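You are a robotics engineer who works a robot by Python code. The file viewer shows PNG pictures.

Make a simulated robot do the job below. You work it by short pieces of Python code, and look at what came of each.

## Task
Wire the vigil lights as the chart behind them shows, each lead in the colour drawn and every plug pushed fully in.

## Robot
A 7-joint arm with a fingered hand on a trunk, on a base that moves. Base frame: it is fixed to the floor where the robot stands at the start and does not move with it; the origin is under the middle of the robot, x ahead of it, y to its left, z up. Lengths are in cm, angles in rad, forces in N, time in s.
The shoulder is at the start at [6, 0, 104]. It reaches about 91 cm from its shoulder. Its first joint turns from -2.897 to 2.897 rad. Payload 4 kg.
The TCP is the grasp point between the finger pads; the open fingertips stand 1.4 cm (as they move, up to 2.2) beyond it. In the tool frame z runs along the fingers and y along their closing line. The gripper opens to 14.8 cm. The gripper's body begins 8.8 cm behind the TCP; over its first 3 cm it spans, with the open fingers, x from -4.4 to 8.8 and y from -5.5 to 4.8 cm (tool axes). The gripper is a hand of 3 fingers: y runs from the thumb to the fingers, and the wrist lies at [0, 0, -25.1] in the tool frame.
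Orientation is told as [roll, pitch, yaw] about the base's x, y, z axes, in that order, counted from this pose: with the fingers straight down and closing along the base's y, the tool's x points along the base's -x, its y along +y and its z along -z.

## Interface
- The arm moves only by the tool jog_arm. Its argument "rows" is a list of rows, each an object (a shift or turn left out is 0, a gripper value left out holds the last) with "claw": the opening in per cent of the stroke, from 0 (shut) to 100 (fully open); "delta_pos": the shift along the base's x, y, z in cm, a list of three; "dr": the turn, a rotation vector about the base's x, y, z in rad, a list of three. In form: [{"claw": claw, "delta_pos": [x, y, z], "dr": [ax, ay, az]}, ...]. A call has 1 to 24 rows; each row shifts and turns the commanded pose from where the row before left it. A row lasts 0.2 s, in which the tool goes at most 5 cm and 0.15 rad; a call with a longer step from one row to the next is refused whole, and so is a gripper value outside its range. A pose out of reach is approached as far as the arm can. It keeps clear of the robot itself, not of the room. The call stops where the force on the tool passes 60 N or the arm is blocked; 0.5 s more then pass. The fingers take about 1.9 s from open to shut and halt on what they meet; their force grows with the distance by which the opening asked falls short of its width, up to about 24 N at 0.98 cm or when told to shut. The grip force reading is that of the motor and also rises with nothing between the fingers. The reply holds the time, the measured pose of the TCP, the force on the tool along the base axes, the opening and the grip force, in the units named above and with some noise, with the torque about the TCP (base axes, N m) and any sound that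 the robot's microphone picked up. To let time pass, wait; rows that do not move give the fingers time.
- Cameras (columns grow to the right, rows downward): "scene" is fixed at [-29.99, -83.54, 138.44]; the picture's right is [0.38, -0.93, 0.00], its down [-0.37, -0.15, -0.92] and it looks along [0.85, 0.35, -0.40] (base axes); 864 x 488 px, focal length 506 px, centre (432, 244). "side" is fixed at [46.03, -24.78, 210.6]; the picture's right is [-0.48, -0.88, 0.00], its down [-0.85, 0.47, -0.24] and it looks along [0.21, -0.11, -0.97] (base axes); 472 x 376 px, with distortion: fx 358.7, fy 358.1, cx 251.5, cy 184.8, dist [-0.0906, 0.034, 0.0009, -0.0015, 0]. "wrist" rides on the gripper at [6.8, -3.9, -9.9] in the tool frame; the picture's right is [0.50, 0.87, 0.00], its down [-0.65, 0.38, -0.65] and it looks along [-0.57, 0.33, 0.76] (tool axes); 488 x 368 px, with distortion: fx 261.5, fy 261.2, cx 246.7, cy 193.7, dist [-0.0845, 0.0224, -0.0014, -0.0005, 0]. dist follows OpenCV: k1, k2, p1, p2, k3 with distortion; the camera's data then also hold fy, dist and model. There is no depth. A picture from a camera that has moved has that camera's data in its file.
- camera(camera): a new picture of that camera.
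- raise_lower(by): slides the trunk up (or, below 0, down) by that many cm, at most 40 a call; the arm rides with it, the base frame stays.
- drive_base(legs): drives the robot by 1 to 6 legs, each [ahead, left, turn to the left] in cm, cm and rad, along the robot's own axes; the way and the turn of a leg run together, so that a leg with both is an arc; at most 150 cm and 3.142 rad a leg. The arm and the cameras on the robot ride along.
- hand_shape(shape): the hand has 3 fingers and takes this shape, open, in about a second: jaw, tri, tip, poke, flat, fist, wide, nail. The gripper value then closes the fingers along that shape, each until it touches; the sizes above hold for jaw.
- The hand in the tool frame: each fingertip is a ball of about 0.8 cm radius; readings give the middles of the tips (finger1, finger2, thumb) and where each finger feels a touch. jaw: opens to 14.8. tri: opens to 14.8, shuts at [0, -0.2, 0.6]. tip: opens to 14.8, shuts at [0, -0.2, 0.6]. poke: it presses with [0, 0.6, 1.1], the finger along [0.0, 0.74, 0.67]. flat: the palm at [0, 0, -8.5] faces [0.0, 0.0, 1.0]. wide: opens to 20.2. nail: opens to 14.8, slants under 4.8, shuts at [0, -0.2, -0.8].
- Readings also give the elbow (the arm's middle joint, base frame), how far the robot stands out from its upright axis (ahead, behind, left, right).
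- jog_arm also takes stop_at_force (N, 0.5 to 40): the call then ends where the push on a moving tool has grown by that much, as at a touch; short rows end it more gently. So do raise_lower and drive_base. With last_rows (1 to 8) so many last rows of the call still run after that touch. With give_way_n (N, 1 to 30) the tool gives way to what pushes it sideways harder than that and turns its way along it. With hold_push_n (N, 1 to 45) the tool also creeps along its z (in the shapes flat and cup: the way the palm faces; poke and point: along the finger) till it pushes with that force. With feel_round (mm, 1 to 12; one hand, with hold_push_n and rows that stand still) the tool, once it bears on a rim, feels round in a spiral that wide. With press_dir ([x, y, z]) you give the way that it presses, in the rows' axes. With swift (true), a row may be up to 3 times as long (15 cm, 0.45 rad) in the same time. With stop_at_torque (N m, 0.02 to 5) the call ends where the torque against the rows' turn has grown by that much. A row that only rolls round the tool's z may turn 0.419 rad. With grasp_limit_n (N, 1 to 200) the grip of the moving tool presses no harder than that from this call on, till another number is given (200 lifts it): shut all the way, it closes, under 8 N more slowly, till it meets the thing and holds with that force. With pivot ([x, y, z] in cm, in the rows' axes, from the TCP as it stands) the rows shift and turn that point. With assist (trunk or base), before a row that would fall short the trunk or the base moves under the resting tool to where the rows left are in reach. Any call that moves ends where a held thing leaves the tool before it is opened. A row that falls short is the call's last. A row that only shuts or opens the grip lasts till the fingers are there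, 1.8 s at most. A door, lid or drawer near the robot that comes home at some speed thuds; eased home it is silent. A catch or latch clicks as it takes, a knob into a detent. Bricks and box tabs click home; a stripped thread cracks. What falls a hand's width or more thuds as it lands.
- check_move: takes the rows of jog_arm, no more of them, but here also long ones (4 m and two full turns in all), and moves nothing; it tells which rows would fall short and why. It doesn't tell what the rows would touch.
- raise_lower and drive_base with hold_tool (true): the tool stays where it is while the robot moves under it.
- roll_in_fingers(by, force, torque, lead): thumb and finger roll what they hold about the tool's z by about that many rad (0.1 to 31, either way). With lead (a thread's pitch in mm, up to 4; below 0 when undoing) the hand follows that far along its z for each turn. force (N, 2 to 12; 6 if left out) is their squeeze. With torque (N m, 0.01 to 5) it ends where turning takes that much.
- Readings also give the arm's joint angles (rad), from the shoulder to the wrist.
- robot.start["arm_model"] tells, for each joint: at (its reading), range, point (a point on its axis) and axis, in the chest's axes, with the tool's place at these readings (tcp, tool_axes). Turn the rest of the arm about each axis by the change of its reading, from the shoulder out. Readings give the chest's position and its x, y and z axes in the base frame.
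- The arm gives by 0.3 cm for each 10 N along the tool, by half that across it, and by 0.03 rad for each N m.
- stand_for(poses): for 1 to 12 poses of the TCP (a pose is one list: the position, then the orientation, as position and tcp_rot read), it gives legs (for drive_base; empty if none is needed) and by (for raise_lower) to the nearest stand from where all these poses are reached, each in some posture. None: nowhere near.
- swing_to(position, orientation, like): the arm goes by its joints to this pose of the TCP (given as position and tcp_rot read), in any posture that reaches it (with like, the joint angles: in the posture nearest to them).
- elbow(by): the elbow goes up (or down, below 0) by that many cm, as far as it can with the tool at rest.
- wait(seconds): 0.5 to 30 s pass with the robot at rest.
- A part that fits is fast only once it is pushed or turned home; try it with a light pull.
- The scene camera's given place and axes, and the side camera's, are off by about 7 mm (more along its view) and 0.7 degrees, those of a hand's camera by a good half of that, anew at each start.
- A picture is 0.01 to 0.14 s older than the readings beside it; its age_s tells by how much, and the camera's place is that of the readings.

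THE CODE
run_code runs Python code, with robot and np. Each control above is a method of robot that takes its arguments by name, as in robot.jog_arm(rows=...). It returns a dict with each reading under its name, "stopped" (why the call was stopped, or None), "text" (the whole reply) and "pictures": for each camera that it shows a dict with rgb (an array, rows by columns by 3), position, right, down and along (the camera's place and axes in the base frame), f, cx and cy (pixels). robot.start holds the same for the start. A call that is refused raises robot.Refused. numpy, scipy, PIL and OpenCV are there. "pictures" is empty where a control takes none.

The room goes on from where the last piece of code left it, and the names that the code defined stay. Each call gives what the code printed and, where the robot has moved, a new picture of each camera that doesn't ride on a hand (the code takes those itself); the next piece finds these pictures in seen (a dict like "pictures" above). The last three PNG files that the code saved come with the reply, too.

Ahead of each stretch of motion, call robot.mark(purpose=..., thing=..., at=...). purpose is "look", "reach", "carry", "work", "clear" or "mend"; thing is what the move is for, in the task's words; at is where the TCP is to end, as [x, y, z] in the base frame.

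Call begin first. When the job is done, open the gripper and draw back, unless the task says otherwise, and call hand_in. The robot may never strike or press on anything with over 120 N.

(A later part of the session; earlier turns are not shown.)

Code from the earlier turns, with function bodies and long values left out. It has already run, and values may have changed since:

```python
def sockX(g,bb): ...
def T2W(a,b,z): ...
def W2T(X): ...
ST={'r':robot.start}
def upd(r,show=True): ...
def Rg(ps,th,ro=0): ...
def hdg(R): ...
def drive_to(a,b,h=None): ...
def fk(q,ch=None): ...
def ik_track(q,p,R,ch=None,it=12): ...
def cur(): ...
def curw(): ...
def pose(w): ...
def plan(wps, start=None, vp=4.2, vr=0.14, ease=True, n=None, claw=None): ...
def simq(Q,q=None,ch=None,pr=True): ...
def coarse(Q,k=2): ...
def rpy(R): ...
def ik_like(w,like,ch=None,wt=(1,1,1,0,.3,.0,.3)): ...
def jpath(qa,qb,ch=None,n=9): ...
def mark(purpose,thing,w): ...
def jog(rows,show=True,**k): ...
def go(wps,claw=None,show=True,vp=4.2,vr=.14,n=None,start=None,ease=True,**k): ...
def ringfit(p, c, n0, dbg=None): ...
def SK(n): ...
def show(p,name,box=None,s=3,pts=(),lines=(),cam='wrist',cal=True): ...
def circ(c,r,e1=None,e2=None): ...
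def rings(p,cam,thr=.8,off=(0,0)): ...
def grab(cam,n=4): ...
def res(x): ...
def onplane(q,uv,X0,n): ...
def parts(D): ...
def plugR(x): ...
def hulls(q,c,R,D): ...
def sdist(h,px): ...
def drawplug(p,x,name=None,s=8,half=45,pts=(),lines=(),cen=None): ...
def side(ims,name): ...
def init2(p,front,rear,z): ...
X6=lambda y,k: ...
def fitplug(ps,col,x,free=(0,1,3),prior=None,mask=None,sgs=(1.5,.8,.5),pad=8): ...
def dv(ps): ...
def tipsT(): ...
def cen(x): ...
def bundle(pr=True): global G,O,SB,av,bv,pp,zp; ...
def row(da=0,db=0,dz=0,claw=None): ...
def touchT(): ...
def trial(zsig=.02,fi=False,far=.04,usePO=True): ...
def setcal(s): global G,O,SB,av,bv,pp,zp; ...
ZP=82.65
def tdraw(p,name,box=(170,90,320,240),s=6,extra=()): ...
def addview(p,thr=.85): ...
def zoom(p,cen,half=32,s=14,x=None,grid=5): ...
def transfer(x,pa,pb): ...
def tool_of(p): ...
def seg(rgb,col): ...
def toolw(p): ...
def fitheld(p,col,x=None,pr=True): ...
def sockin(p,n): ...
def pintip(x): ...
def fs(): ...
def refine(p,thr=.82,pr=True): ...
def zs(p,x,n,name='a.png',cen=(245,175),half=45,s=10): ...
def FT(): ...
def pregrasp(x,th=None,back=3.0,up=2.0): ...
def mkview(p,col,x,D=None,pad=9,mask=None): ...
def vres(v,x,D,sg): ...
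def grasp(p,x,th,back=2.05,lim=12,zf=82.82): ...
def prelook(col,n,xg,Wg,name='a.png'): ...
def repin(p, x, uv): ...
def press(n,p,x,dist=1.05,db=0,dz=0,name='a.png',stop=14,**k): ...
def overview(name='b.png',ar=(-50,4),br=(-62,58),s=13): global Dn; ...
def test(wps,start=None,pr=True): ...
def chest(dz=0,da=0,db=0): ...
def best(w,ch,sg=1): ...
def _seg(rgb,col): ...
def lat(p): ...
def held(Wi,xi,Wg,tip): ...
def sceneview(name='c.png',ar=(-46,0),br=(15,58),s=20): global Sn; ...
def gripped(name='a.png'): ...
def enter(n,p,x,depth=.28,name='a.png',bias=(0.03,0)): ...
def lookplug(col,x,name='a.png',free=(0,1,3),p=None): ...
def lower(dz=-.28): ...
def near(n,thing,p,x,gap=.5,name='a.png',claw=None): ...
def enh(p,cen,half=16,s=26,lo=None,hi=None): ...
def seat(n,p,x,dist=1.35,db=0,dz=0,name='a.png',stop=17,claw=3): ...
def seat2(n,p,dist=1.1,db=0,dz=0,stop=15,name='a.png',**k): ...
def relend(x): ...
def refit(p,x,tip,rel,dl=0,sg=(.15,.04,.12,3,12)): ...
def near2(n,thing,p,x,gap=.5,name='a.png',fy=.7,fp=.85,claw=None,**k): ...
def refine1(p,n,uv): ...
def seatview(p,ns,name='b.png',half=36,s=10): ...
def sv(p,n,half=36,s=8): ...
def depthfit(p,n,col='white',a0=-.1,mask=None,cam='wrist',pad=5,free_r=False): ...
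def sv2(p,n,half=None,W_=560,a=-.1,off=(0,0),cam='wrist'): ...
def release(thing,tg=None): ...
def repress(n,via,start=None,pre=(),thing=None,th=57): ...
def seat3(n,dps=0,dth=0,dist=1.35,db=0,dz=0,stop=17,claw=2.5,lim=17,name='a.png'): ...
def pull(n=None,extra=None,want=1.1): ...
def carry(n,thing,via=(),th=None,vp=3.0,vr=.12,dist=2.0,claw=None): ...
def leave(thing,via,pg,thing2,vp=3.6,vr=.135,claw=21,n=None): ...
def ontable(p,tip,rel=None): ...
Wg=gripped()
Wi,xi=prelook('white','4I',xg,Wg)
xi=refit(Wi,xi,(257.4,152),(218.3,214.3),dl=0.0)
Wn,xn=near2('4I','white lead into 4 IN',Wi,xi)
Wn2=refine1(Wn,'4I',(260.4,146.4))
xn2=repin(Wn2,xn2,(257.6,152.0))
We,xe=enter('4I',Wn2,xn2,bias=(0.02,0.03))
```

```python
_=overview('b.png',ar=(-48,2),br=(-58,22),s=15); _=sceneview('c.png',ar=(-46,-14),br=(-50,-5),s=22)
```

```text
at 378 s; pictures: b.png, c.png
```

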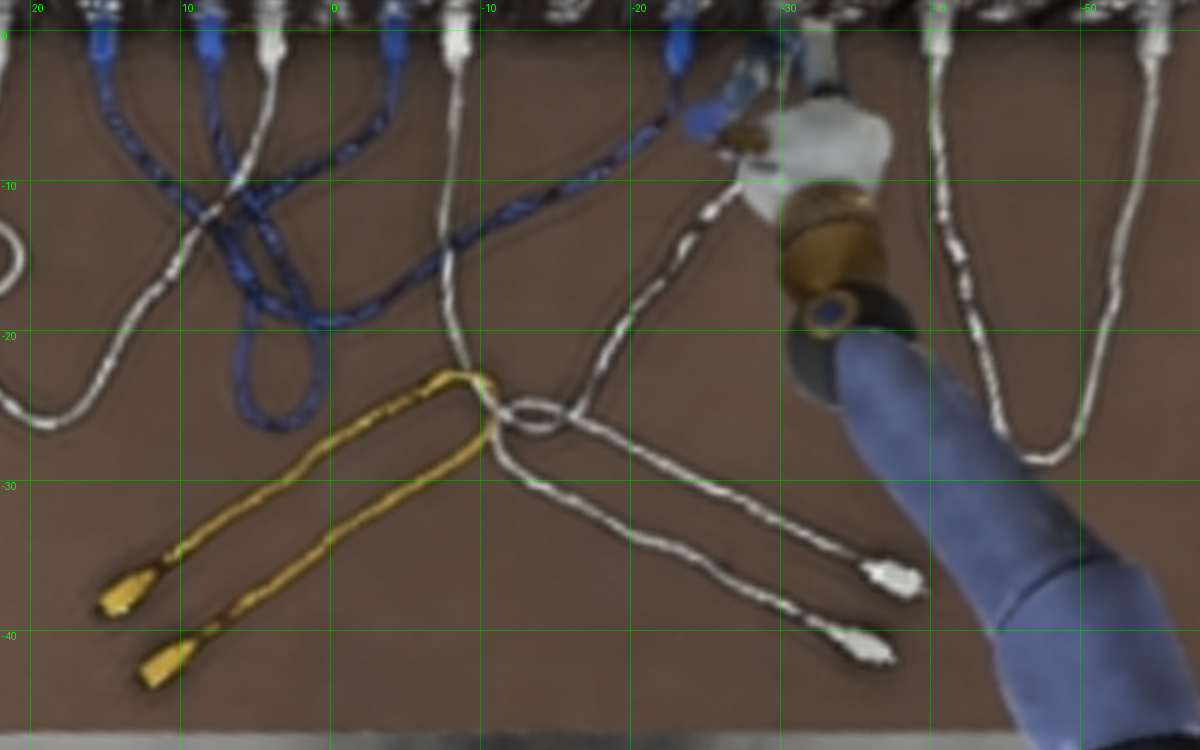

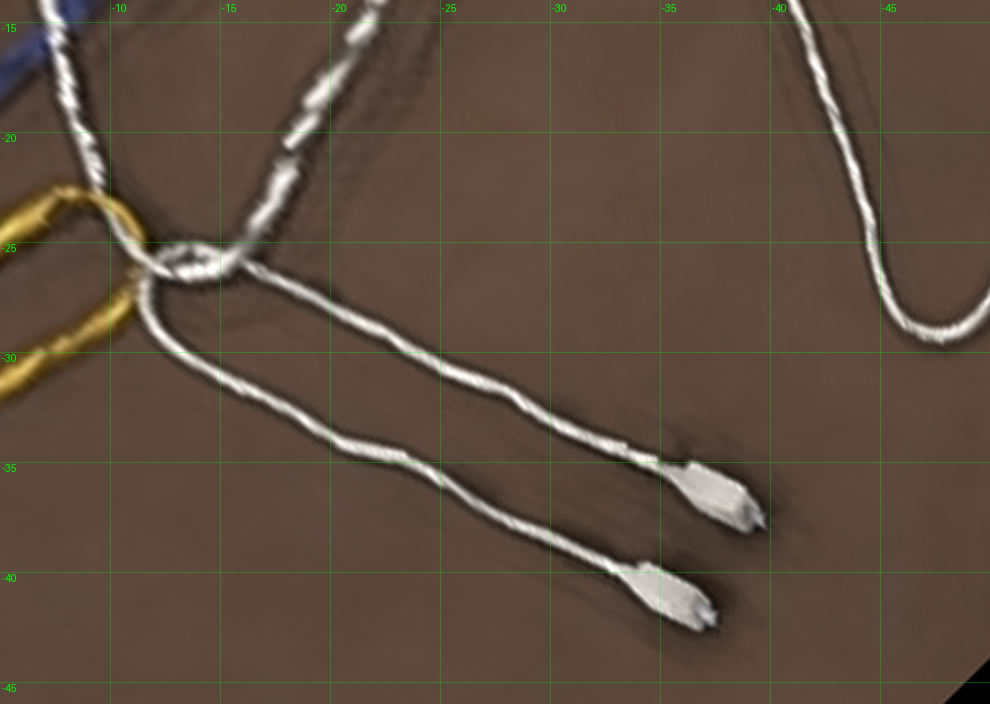

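```python
ps=-112; xp=np.array([*(np.array([-36.6,-37.55])+1.3*dv(ps)),ZP,ps,0,0]); pg=pregrasp(xp,54,back=2.5); print(np.round(pg,1))
via=[(-12,-30,90.5,-20,55.5),(-28,-32,89.5,-85,54)]
ST['psi']=curw()[3]; Q=test(via+[pg]); gp=xp[:2]-2.05*dv(ps)
Q=test(via+[pg,(*gp,82.8,ps,54),(gp[0]+.8,gp[1]-.8,85.8,ps+8,54),(-24,-38.5,88,-55,55),(-11,-34,87.5,-12,56.5),(-5.2,-33.3,86.4,0,57),(-2,-33.2,86.3,-2,59)],pr=False); print(simq(Q,pr=False).round(2))
```

```text
[ -35.4  -34.6   84.9 -112.    54. ]
0 [ -2.2 -29.2  86.2  -1.5  56.6  -0.2] [ 0.46  0.95  0.57  1.57  0.56 -0.35  0.09] 0.000 elb [-48. -36. 121.]
3 [-11.  -29.9  90.4 -17.4  55.6  -0. ] [ 0.41  0.67  0.54  1.91  0.88 -0.61  0.17] 0.000 elb [-53. -32. 128.]
6 [-18.  -30.6  90.4 -40.1  54.8   0. ] [ 0.26  0.61  0.54  2.    1.29 -0.94  0.23] 0.000 elb [-53. -28. 129.]
9 [-22.9 -31.2  90.1 -62.8  54.2   0. ] [ 0.16  0.67  0.54  1.91  1.63 -1.23  0.31] 0.000 elb [-52. -26. 128.]
12 [-28.1 -32.   89.5 -85.5  54.    0. ] [ 0.12  0.73  0.53  1.8   1.89 -1.45  0.44] 0.000 elb [-50. -26. 127.]
15 [ -34.3  -34.1   85.7 -108.2   54.     0. ] [ 0.15  0.83  0.48  1.75  2.09 -1.54  0.66] 0.000 elb [-48. -27. 124.]
16 [ -35.4  -34.6   84.9 -112.    54.     0. ] [ 0.16  0.84  0.47  1.75  2.13 -1.55  0.7 ] 0.000 elb [-48. -27. 124.]
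16 rows; every row is in reach

32 rows; every row is in reach

[ 0.5   0.95  0.52  1.57  0.27 -0.34  0.36]
at 378 s; pictures: scene, side
```

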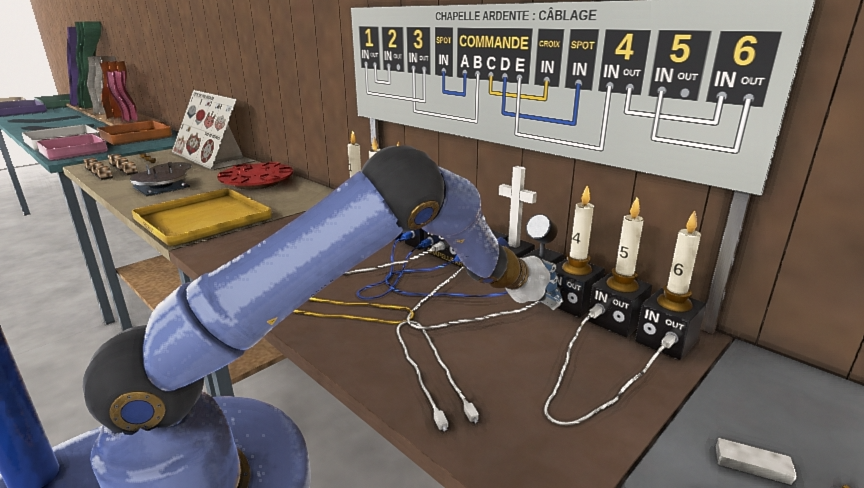

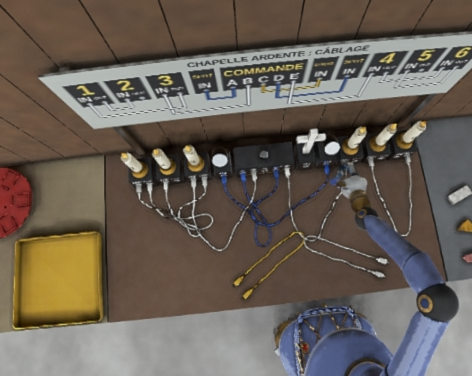

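```python
leave('white lead into 4 IN',via,pg,'white lead, plug for 4 OUT',n='4I',vp=3.5); Wp,xp=lookplug('white',xp)
```

```text
t 383.4 stop None | pinch [-35.45 -34.9   85.17] psi -112.0 th 53.5 roll 0.1 | F(abz) [0.3 1.  0.5] w 3.05 gf 0.0 q [ 0.17  0.83  0.46  1.76  2.13 -1.53  0.69]
   joints allow a turn about the tool's z of [2.443, -3.84]
plug [ -37.17  -38.85   82.65 -114.72    0.      0.  ] rms 0.12 tool(cam) [ -35.33  -34.8    85.09 -112.09   53.53    0.03] read [ -35.45  -34.9    85.17 -112.04   53.52    0.14]
model pin px [257.9 132.7] relief end px [219.3 178.6]
at 383 s; pictures: scene, side, c.png, a.png
```

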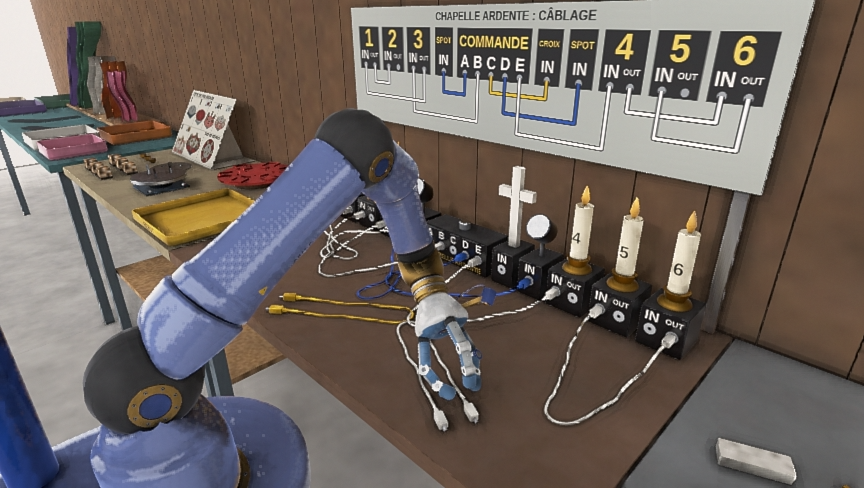

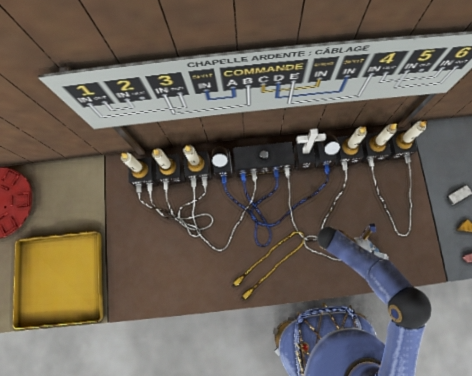

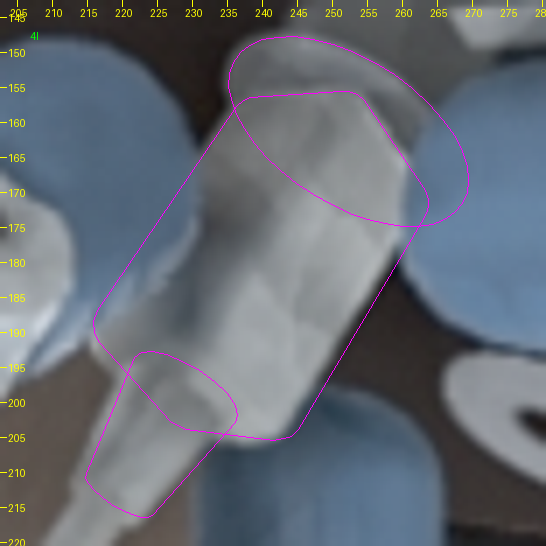

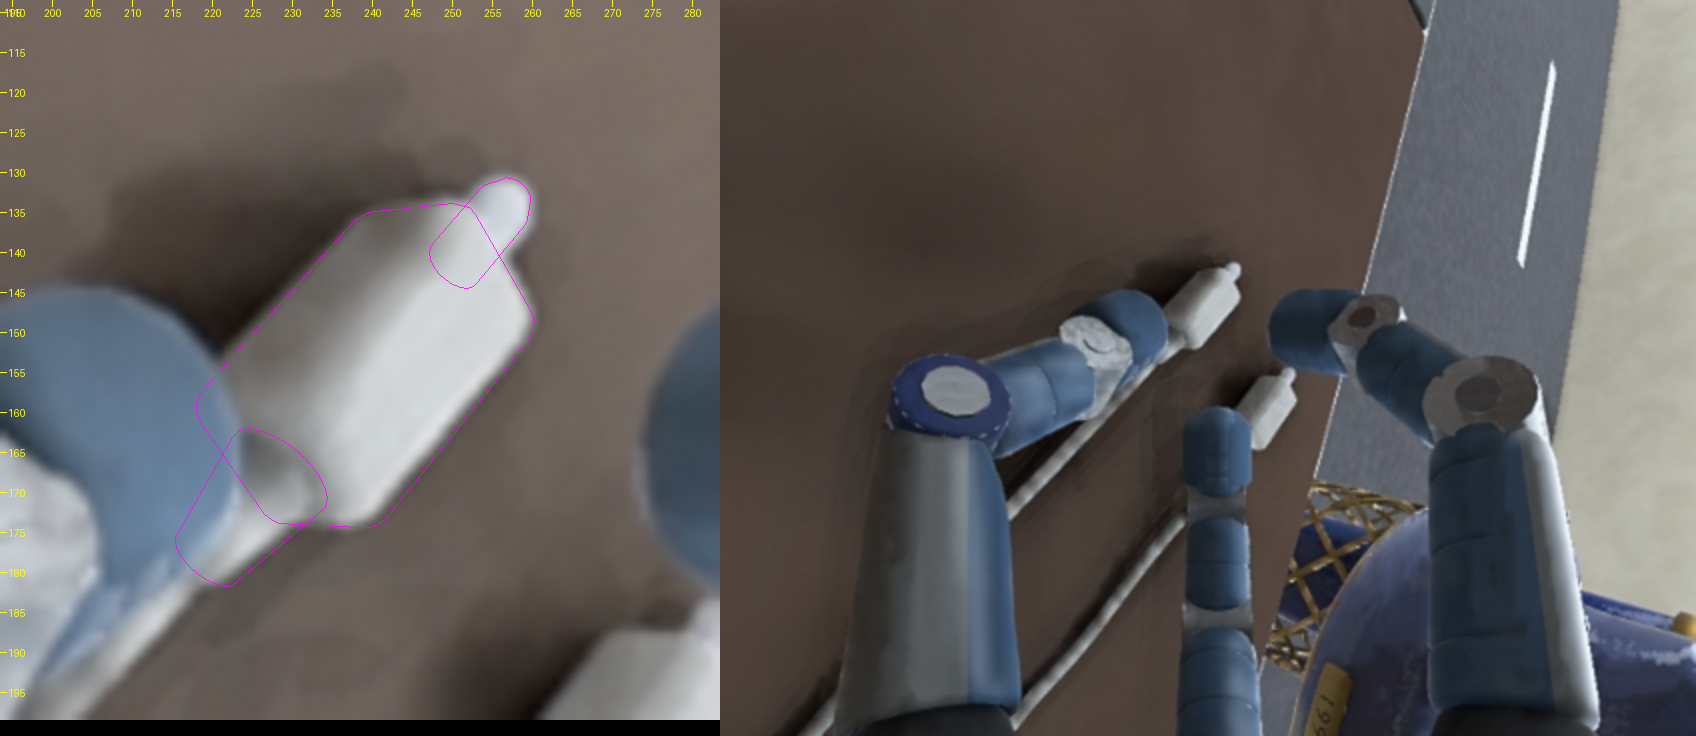

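```python
xp[3]=-115.5
grasp(Wp,xp,54,back=2.05,zf=82.85); Wg=gripped(); enh(Wg,(238,185),45,9).save('b.png'); print(toolw(Wg).round(2))
```

```text
t 386.0 stop None | pinch [-36.39 -36.96  82.79] psi -115.3 th 54.2 roll -0.1 | F(abz) [ 0.6 -0.5  6.4] w 1.82 gf 12.0 q [ 0.19  0.88  0.43  1.76  2.12 -1.5   0.73]
   mean force [0.46, -0.9, 5.64]
   touch [[0.13, 0.24, 0.92], [-0.97, 0.4, 0.4], [-0.31, -0.86, 0.56]]
   joints allow a turn about the tool's z of [2.793, -3.84]
   t 386.0 w 1.82 gf 12.0 r [0.64 1.44 1.25] z [0.1  0.38 0.35] tipz [84.15 83.04 82.94] touch [[-36.86, -37.61, 83.34], [-37.08, -36.48, 82.94], [-35.84, -37.17, 82.8]] mF [0.46, -0.9, 5.64]
[ 0.8 -0.7  5.6]
model pin px [265.8 151.7] relief end px [223.3 212.8]
[ -36.31  -36.94   82.7  -115.32   54.19   -0.07]
at 386 s; pictures: scene, side, a.png, b.png
```

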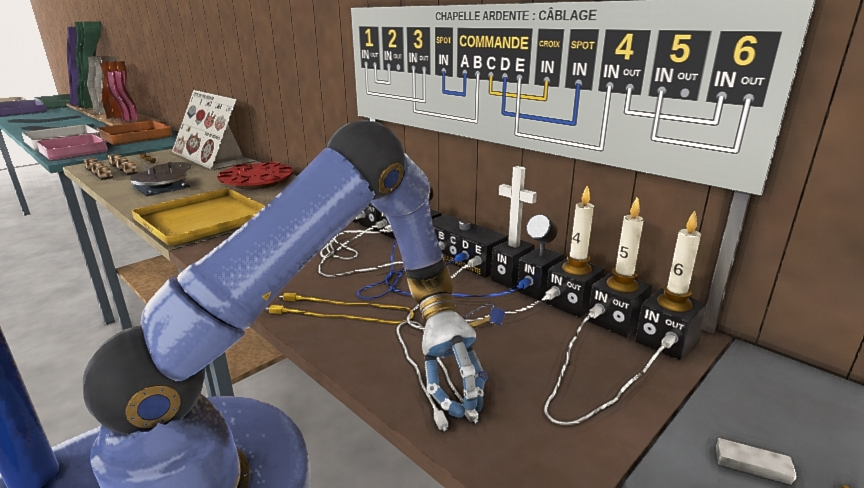

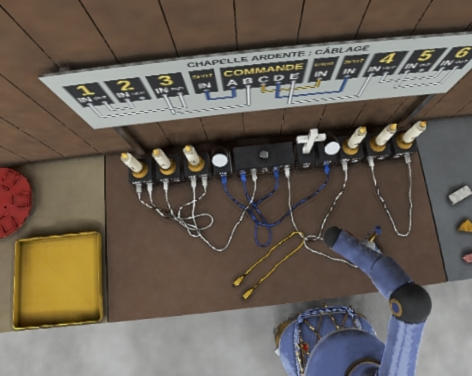

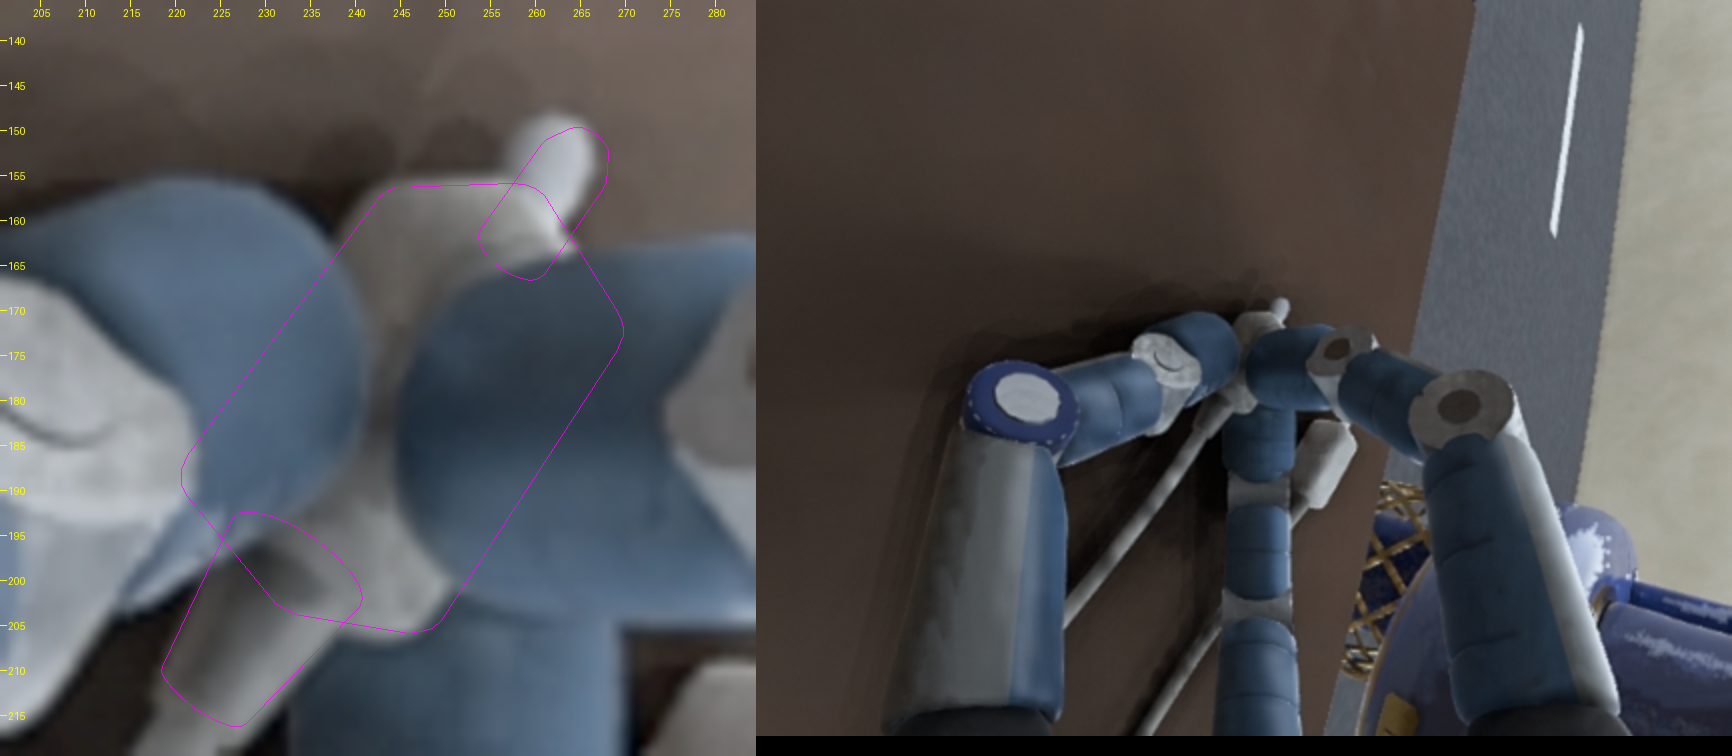

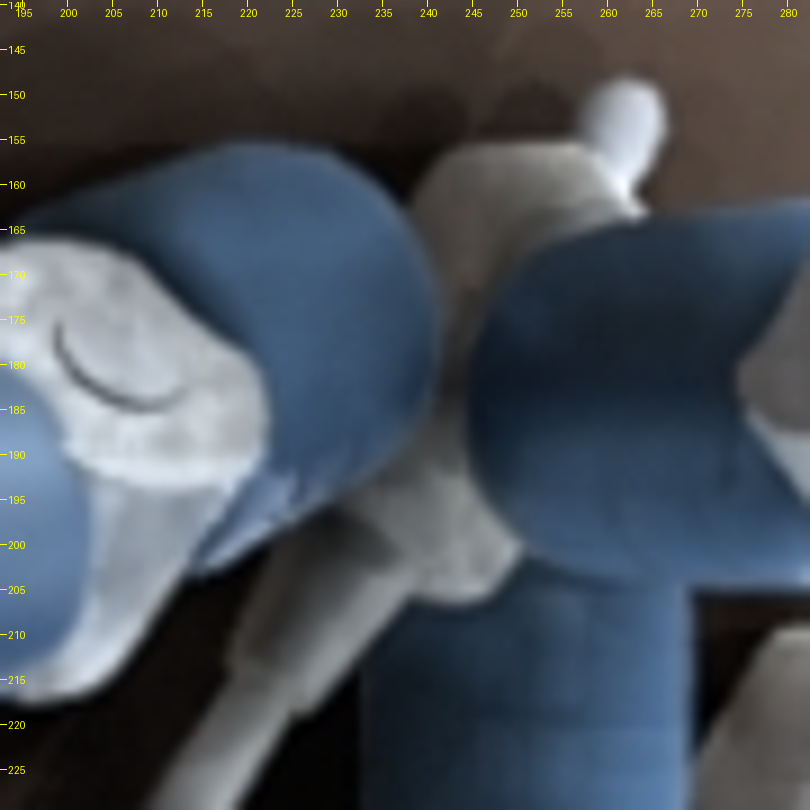

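```python
xg=ontable(Wg,(263.5,150),(222,215.5)); w=curw(); print(w)
carry('4O','white lead, plug for 4 OUT',via=[(w[0]+.8,w[1]-.8,85.8,-107,54),(-24,-38.5,88,-55,55),(-11,-34,87.5,-12,56.5)],th=57.5,vp=2.7,vr=.11)
Wi,xi=prelook('white','4O',xg,Wg)
```

```text
down by pose 0.10, by touch 0.20
pin from pinch: along 3.16 left 0.13 down 0.16 yaw 2.9
[ -36.391  -36.958   82.787 -115.333   54.192   -0.054]
t 391.6 stop None | pinch [ -5.35 -33.53  86.52] psi -0.3 th 57.7 roll -0.2 | F(abz) [ 0.4 -0.4  0. ] w 1.89 gf 5.3 q [ 0.6   0.89  0.58  1.7   0.22 -0.35  0.36]
   mean force [0.52, 0.16, 0.06]
   touch [None, [-0.99, 0.17, 0.5], [-0.27, -1.04, 0.46]]
   joints allow a turn about the tool's z of [4.538, -6.283]
   t 391.6 w 1.89 gf 5.3 r [0.87 1.45 1.48] z [0.24 0.49 0.45] tipz [88.03 86.49 86.56] touch [None, [-5.48, -34.17, 86.5], [-5.5, -32.76, 86.53]] mF [0.52, 0.16, 0.06]
refine ['4O'] [0.03 0.01 0.03] res 0.06
as gripped [ -3.1  -33.49  86.53   2.7    3.45  -0.43] pin [ -2.11 -33.45  86.59] socket -33.22 85.95 pin px [263.5 150. ]
at 392 s; pictures: scene, side, a.png
```

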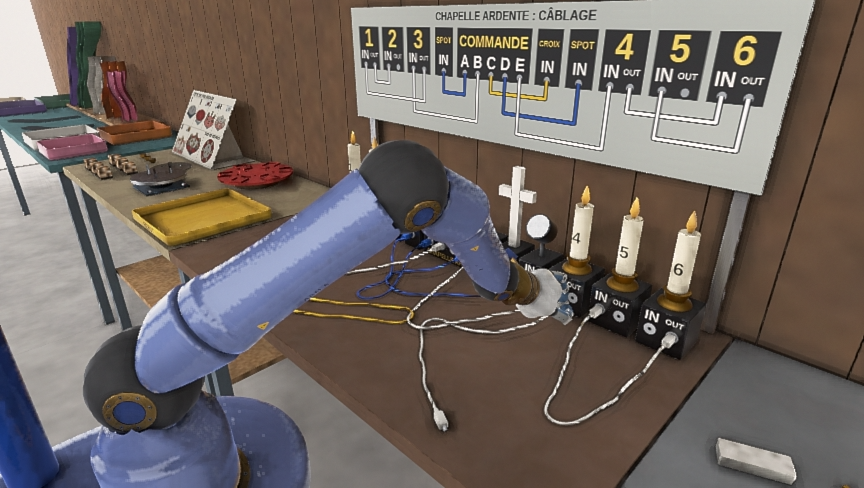

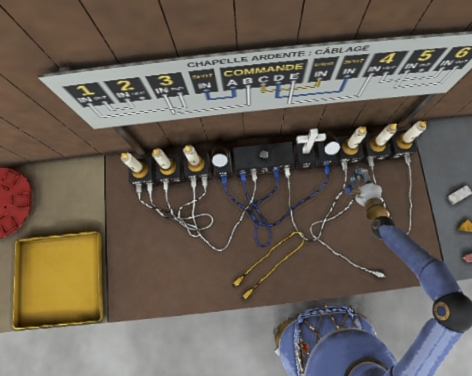

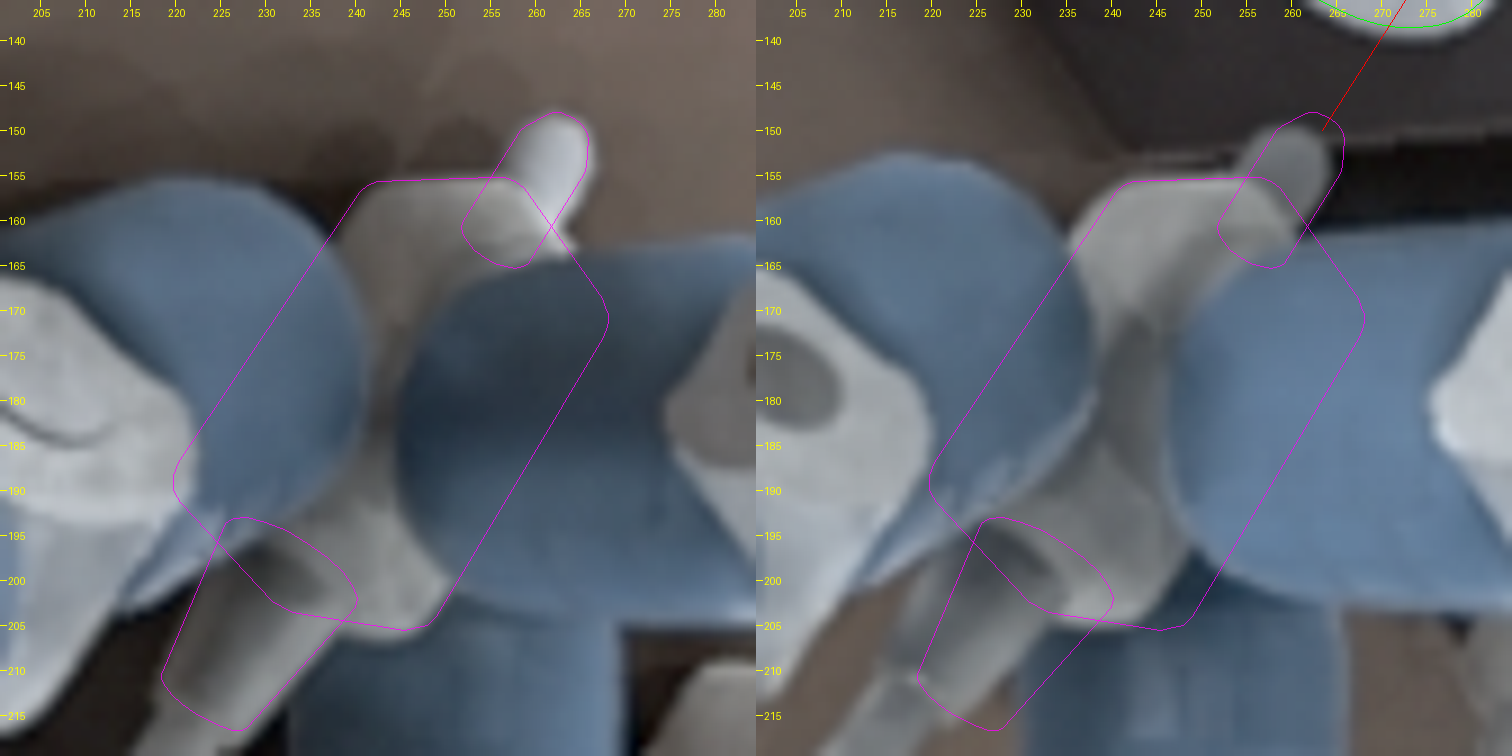

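```python
import inspect
enh(Wi,(240,180),48,9).save('b.png')
```

```text
at 392 s; pictures: b.png
```

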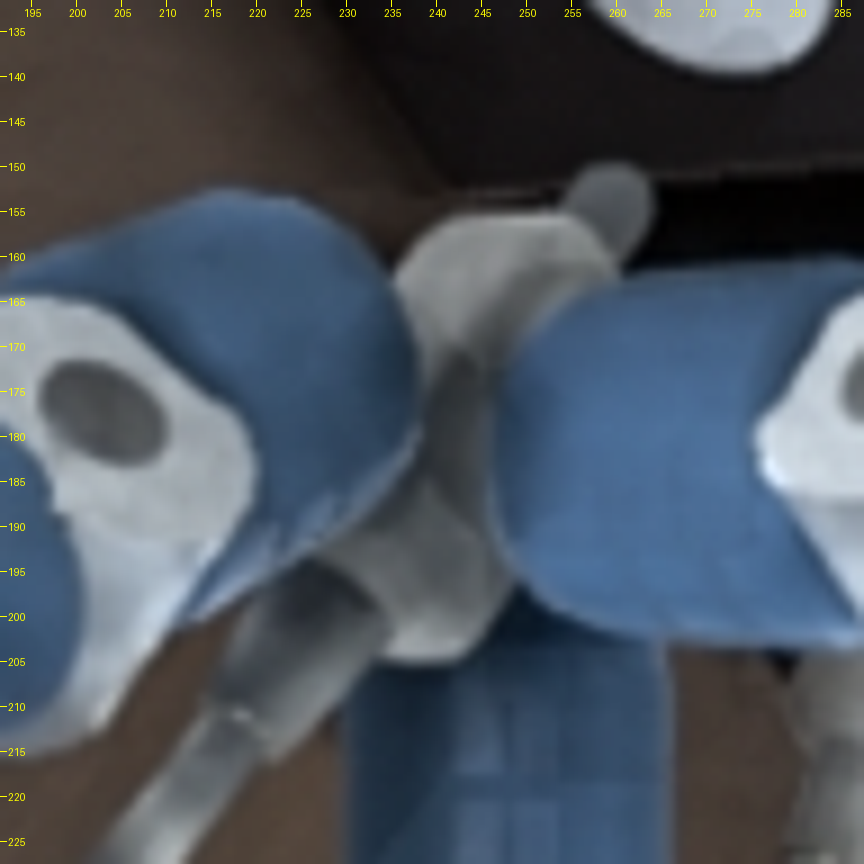

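```python
xi=refit(Wi,xi,(261,151.6),(217.6,213.8),dl=0.06)
Wn,xn=near2('4O','white lead, plug for 4 OUT',Wi,xi); enh(Wn,(258,150),18,22).save('b.png')
```

```text
change slide/lat/up/yaw/pitch [-0.14  0.02 -0.18 -1.19  1.44] pose [ -3.24 -33.47  86.39   1.51   4.89  -0.43] pin [ -2.24 -33.44  86.48] +- [0.05 0.05 0.06] from pinch [ 3.03  0.13 -0.07] res [ 0.1 -0.   0.5  0.2]
shift [ 1.75  0.28 -0.31] turn -1.1 -4.2
t 392.9 stop None | pinch [ -3.45 -32.98  86.2 ] psi -1.2 th 53.1 roll -0.2 | F(abz) [-0.3 -0.4 -0.1] w 1.87 gf 5.7 q [ 0.44  0.88  0.41  1.58  0.39 -0.2   0.33]
   touch [None, [-1.02, 0.15, 0.56], [-0.3, -1.01, 0.51]]
   joints allow a turn about the tool's z of [4.538, -6.283]
   t 392.9 w 1.87 gf 5.7 r [1.05 1.45 1.48] z [0.25 0.49 0.45] tipz [87.79 86.17 86.24] touch [None, [-3.57, -33.62, 86.12], [-3.55, -32.25, 86.18]] mF None
refine ['5O'] [ 0.08 -0.01  0.08] res 0.21
plug [ -1.44 -32.93  85.8    0.51   0.46  -0.28] pin [ -0.44 -32.93  85.81] socket -33.22 85.95 pin px [261.  151.6] rel px [218.  213.9]
at 393 s; pictures: scene, side, a.png, b.png
```

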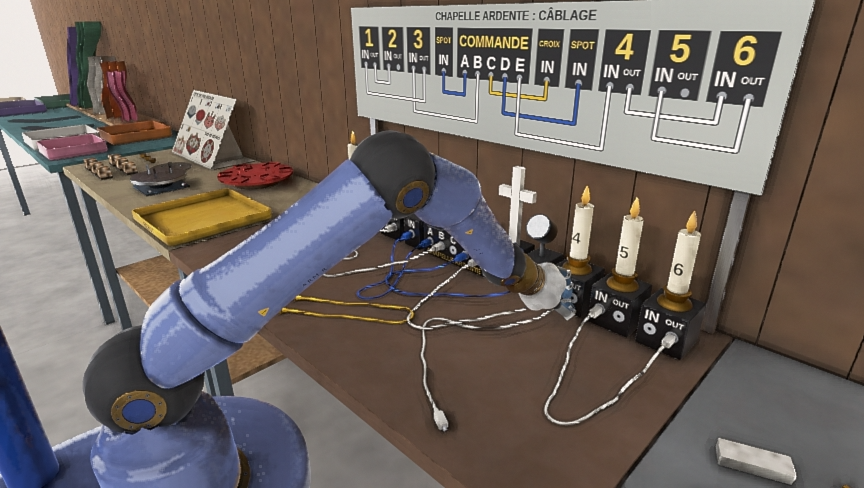

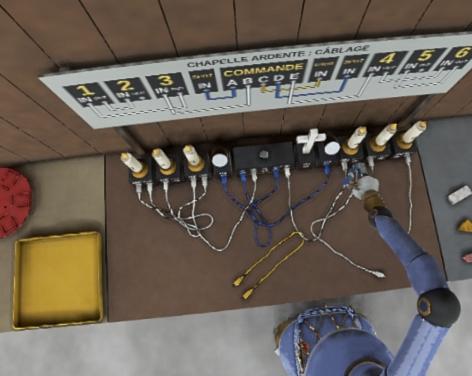

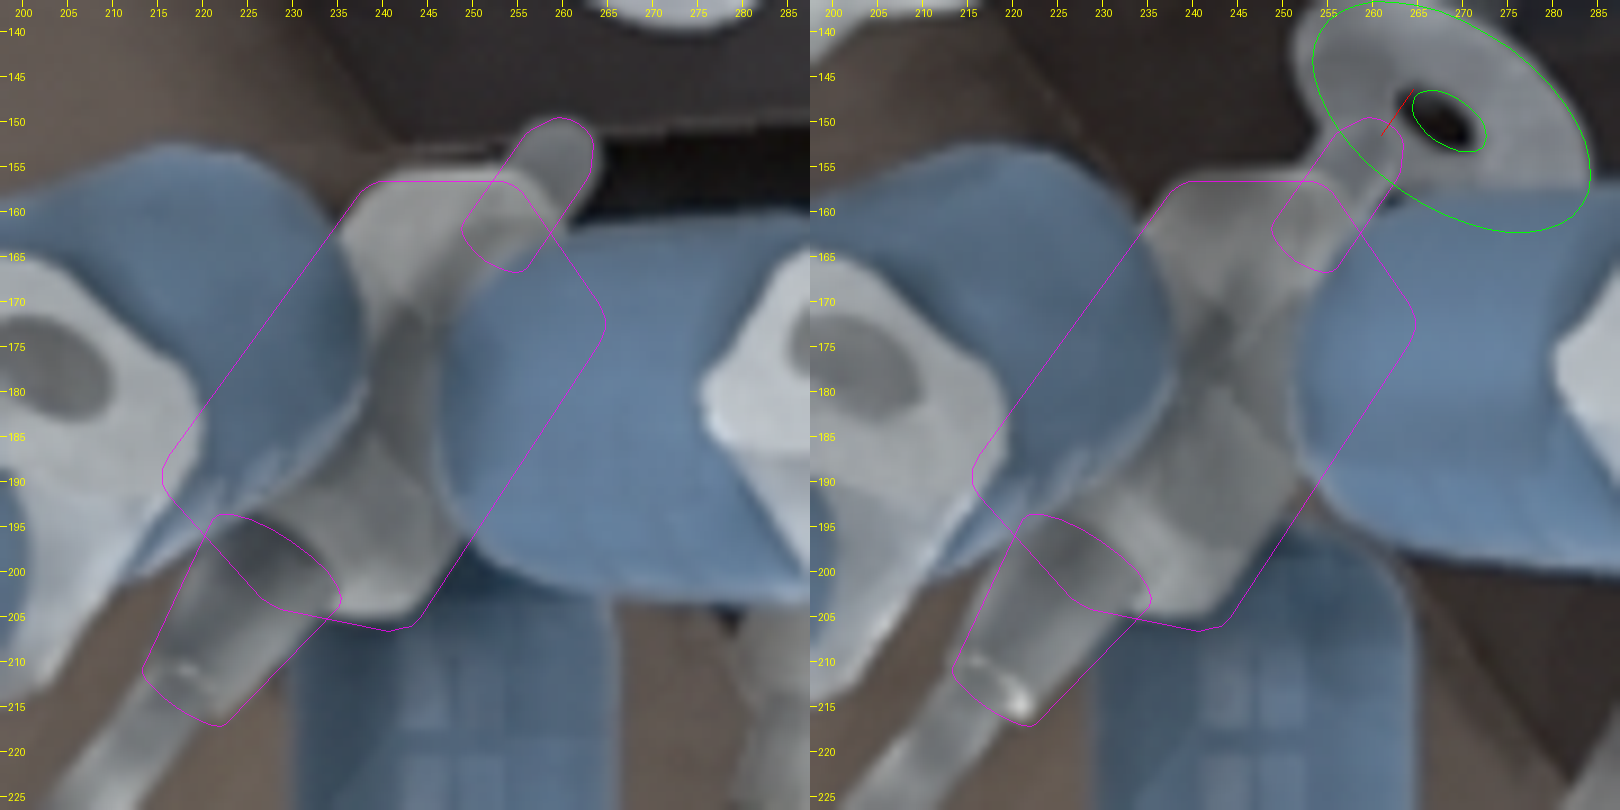

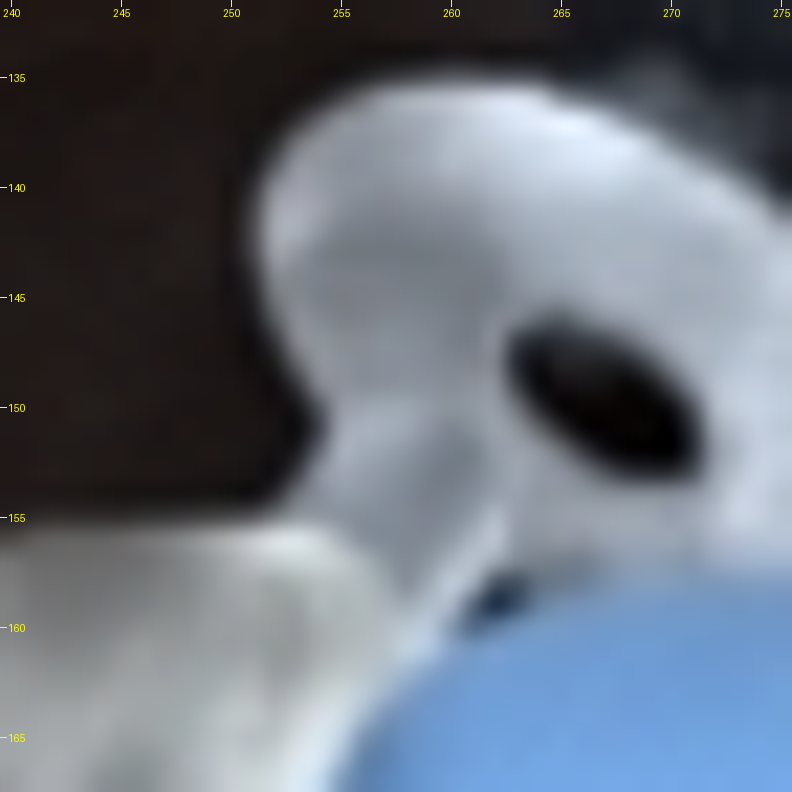

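```python
Wn2=refine1(Wn,'4O',(266.8,149.7)); xn2=transfer(xi,Wi,Wn2); xn2=repin(Wn2,xn2,(260.5,151.6)); print(pintip(xn2).round(2))
We,xe=enter('4O',Wn2,xn2,bias=(0,0.02)); enh(We,(256,154),18,22).save('b.png')
```

```text
refine1 [ 0.03 -0.06  0.07]
[ -0.4  -32.99  85.84]
shift [ 0.4  -0.23  0.12]
t 395.2 stop None | pinch [ -3.   -33.32  86.17] psi -1.1 th 53.1 roll -0.2 | F(abz) [-1.9  0.5 -0.1] w 1.69 gf 12.4 q [ 0.43  0.88  0.4   1.55  0.39 -0.18  0.32]
   mean force [-2.03, 1.12, 0.09]
   touch [[0.1, 0.11, 0.86], [-0.98, 0.31, 0.55], [-0.32, -0.95, 0.5]]
   joints allow a turn about the tool's z of [4.538, -6.283]
   t 395.2 w 1.69 gf 12.4 r [0.4  1.32 1.45] z [-0.01  0.35  0.5 ] tipz [87.39 86.39 86.17] touch [[-2.3, -33.38, 86.67], [-3.06, -34.08, 86.19], [-3.11, -32.66, 86.17]] mF [-2.03, 1.12, 0.09]
F [-2.3  0.2  0.1]
refine ['5O'] [ 0.08  0.04 -0.  ] res 0.17
pin [  0.09 -33.2   85.89]
at 395 s; pictures: scene, side, a.png, b.png
```

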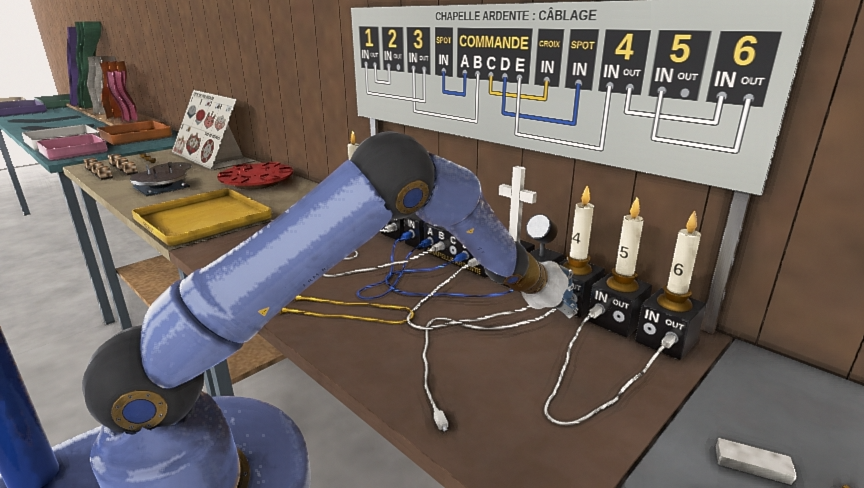

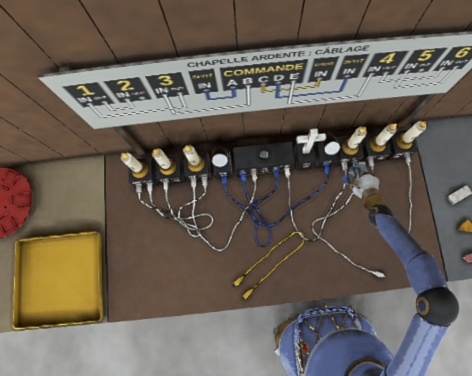

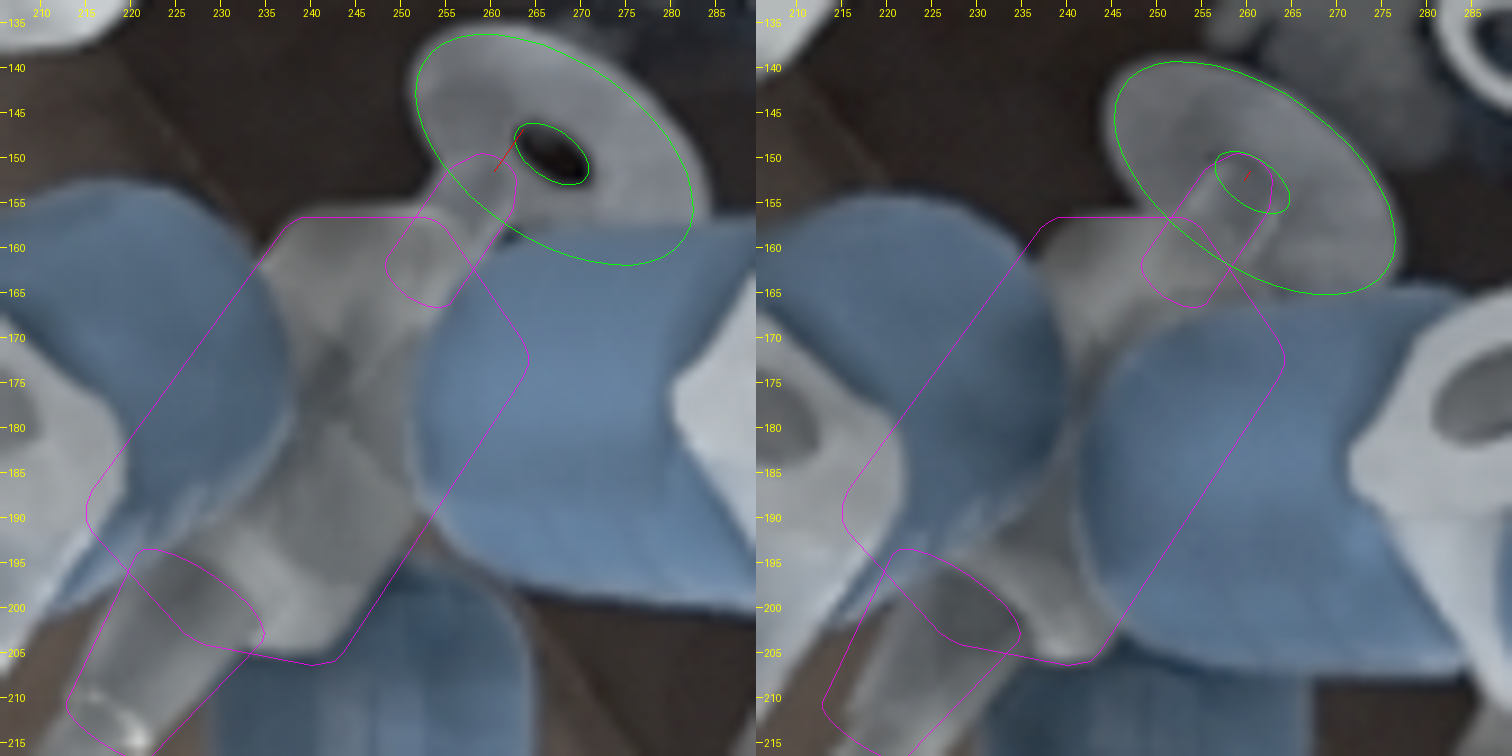

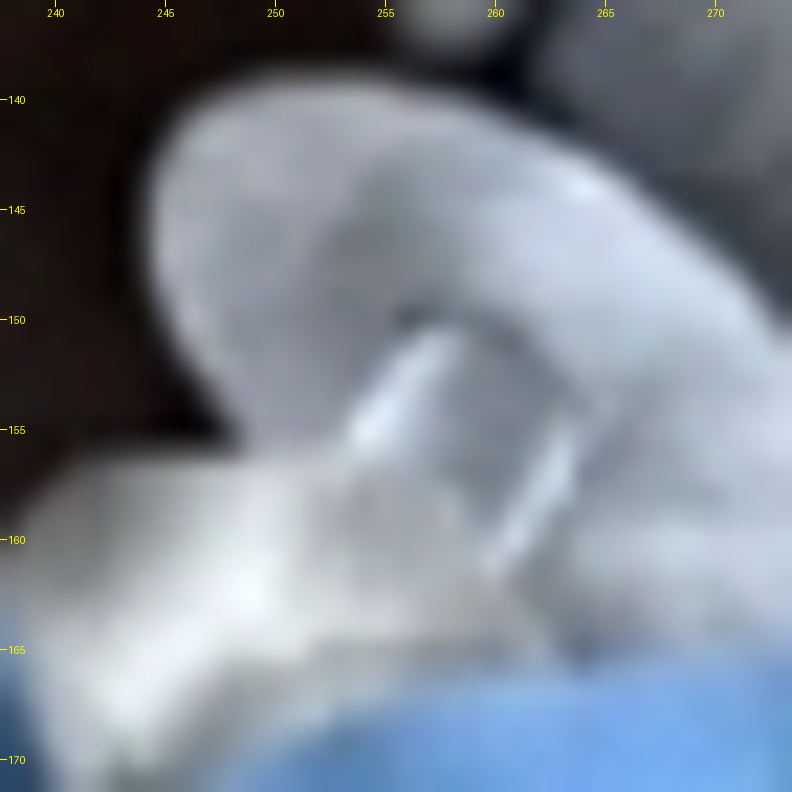

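```python
Ws=seat3('4O',dist=1.45,dz=.03,db=.04)
```

```text
t 398.5 stop None | pinch [ -1.94 -33.37  86.25] psi -1.2 th 52.9 roll -0.1 | F(abz) [-14.6   1.5   2.4] w 1.74 gf 16.9 q [ 0.39  0.9   0.36  1.49  0.42 -0.14  0.32]
   mean force [-12.71, 6.77, 1.93]
   touch [[0.16, -0.44, 0.66], [-1.09, 0.17, 0.77], [-0.18, -1.03, 0.52]]
   joints allow a turn about the tool's z of [4.538, -6.283]
   heard snap
   t 398.5 w 1.74 gf 16.9 r [0.23 1.3  1.45] z [-0.23  0.41  0.5 ] tipz [87.47 86.35 86.25] touch [[-1.52, -32.92, 86.69], [-1.92, -34.07, 86.0], [-1.98, -32.57, 86.3]] mF [-12.71, 6.77, 1.93]
F [-14.3   1.3   1.9] heard snap
refine ['5O'] [0.09 0.03 0.02] res 0.17
pull [0.3 1.  0.8] [2.5 0.2 0.6] None [ -2.16 -33.25  86.23  -1.24  53.33  -0.15]
at 400 s; pictures: scene, side, a.png
```

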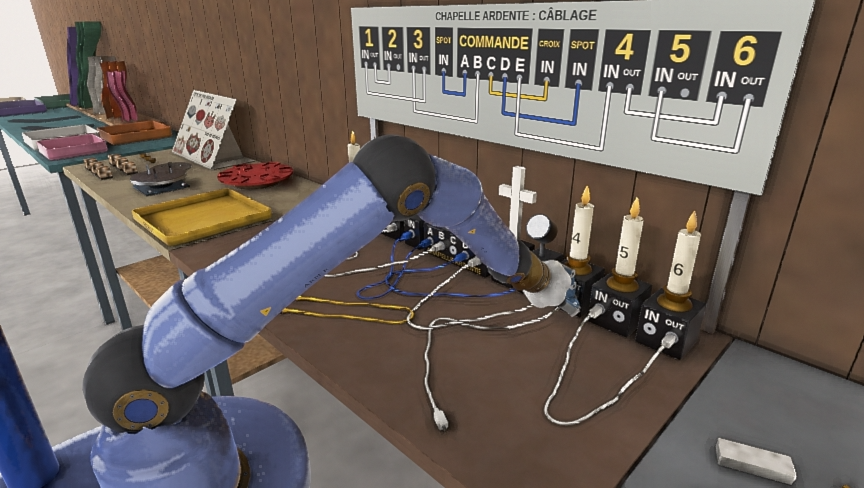

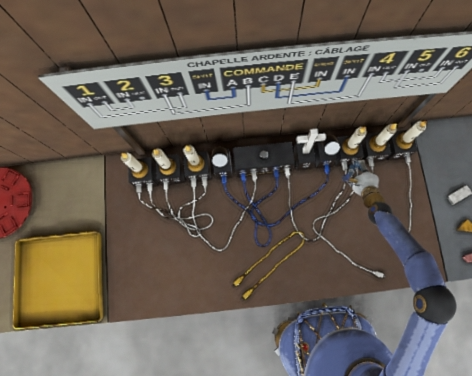

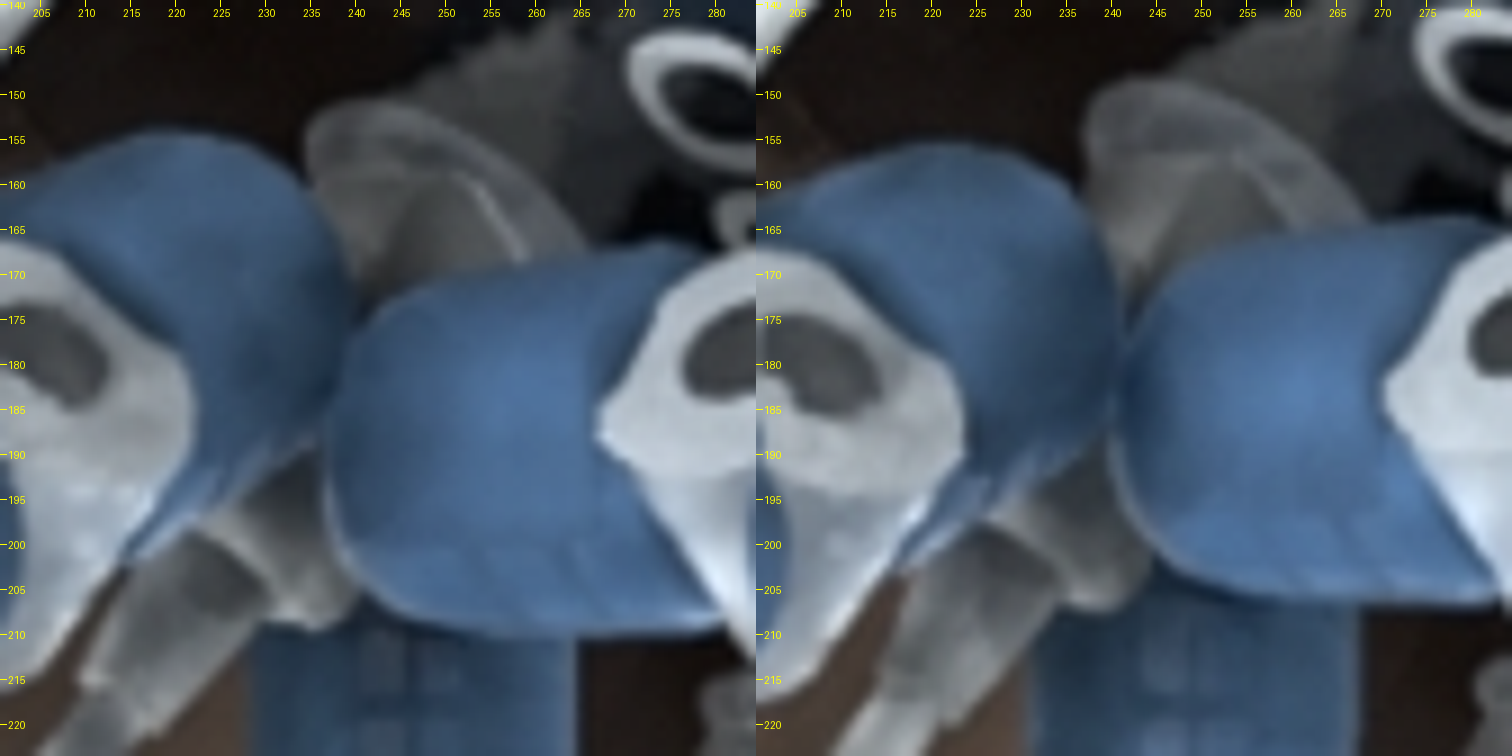

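```python
overview('b.png',ar=(-48,2),br=(-58,22),s=15)
```

```text
at 400 s; pictures: b.png
```

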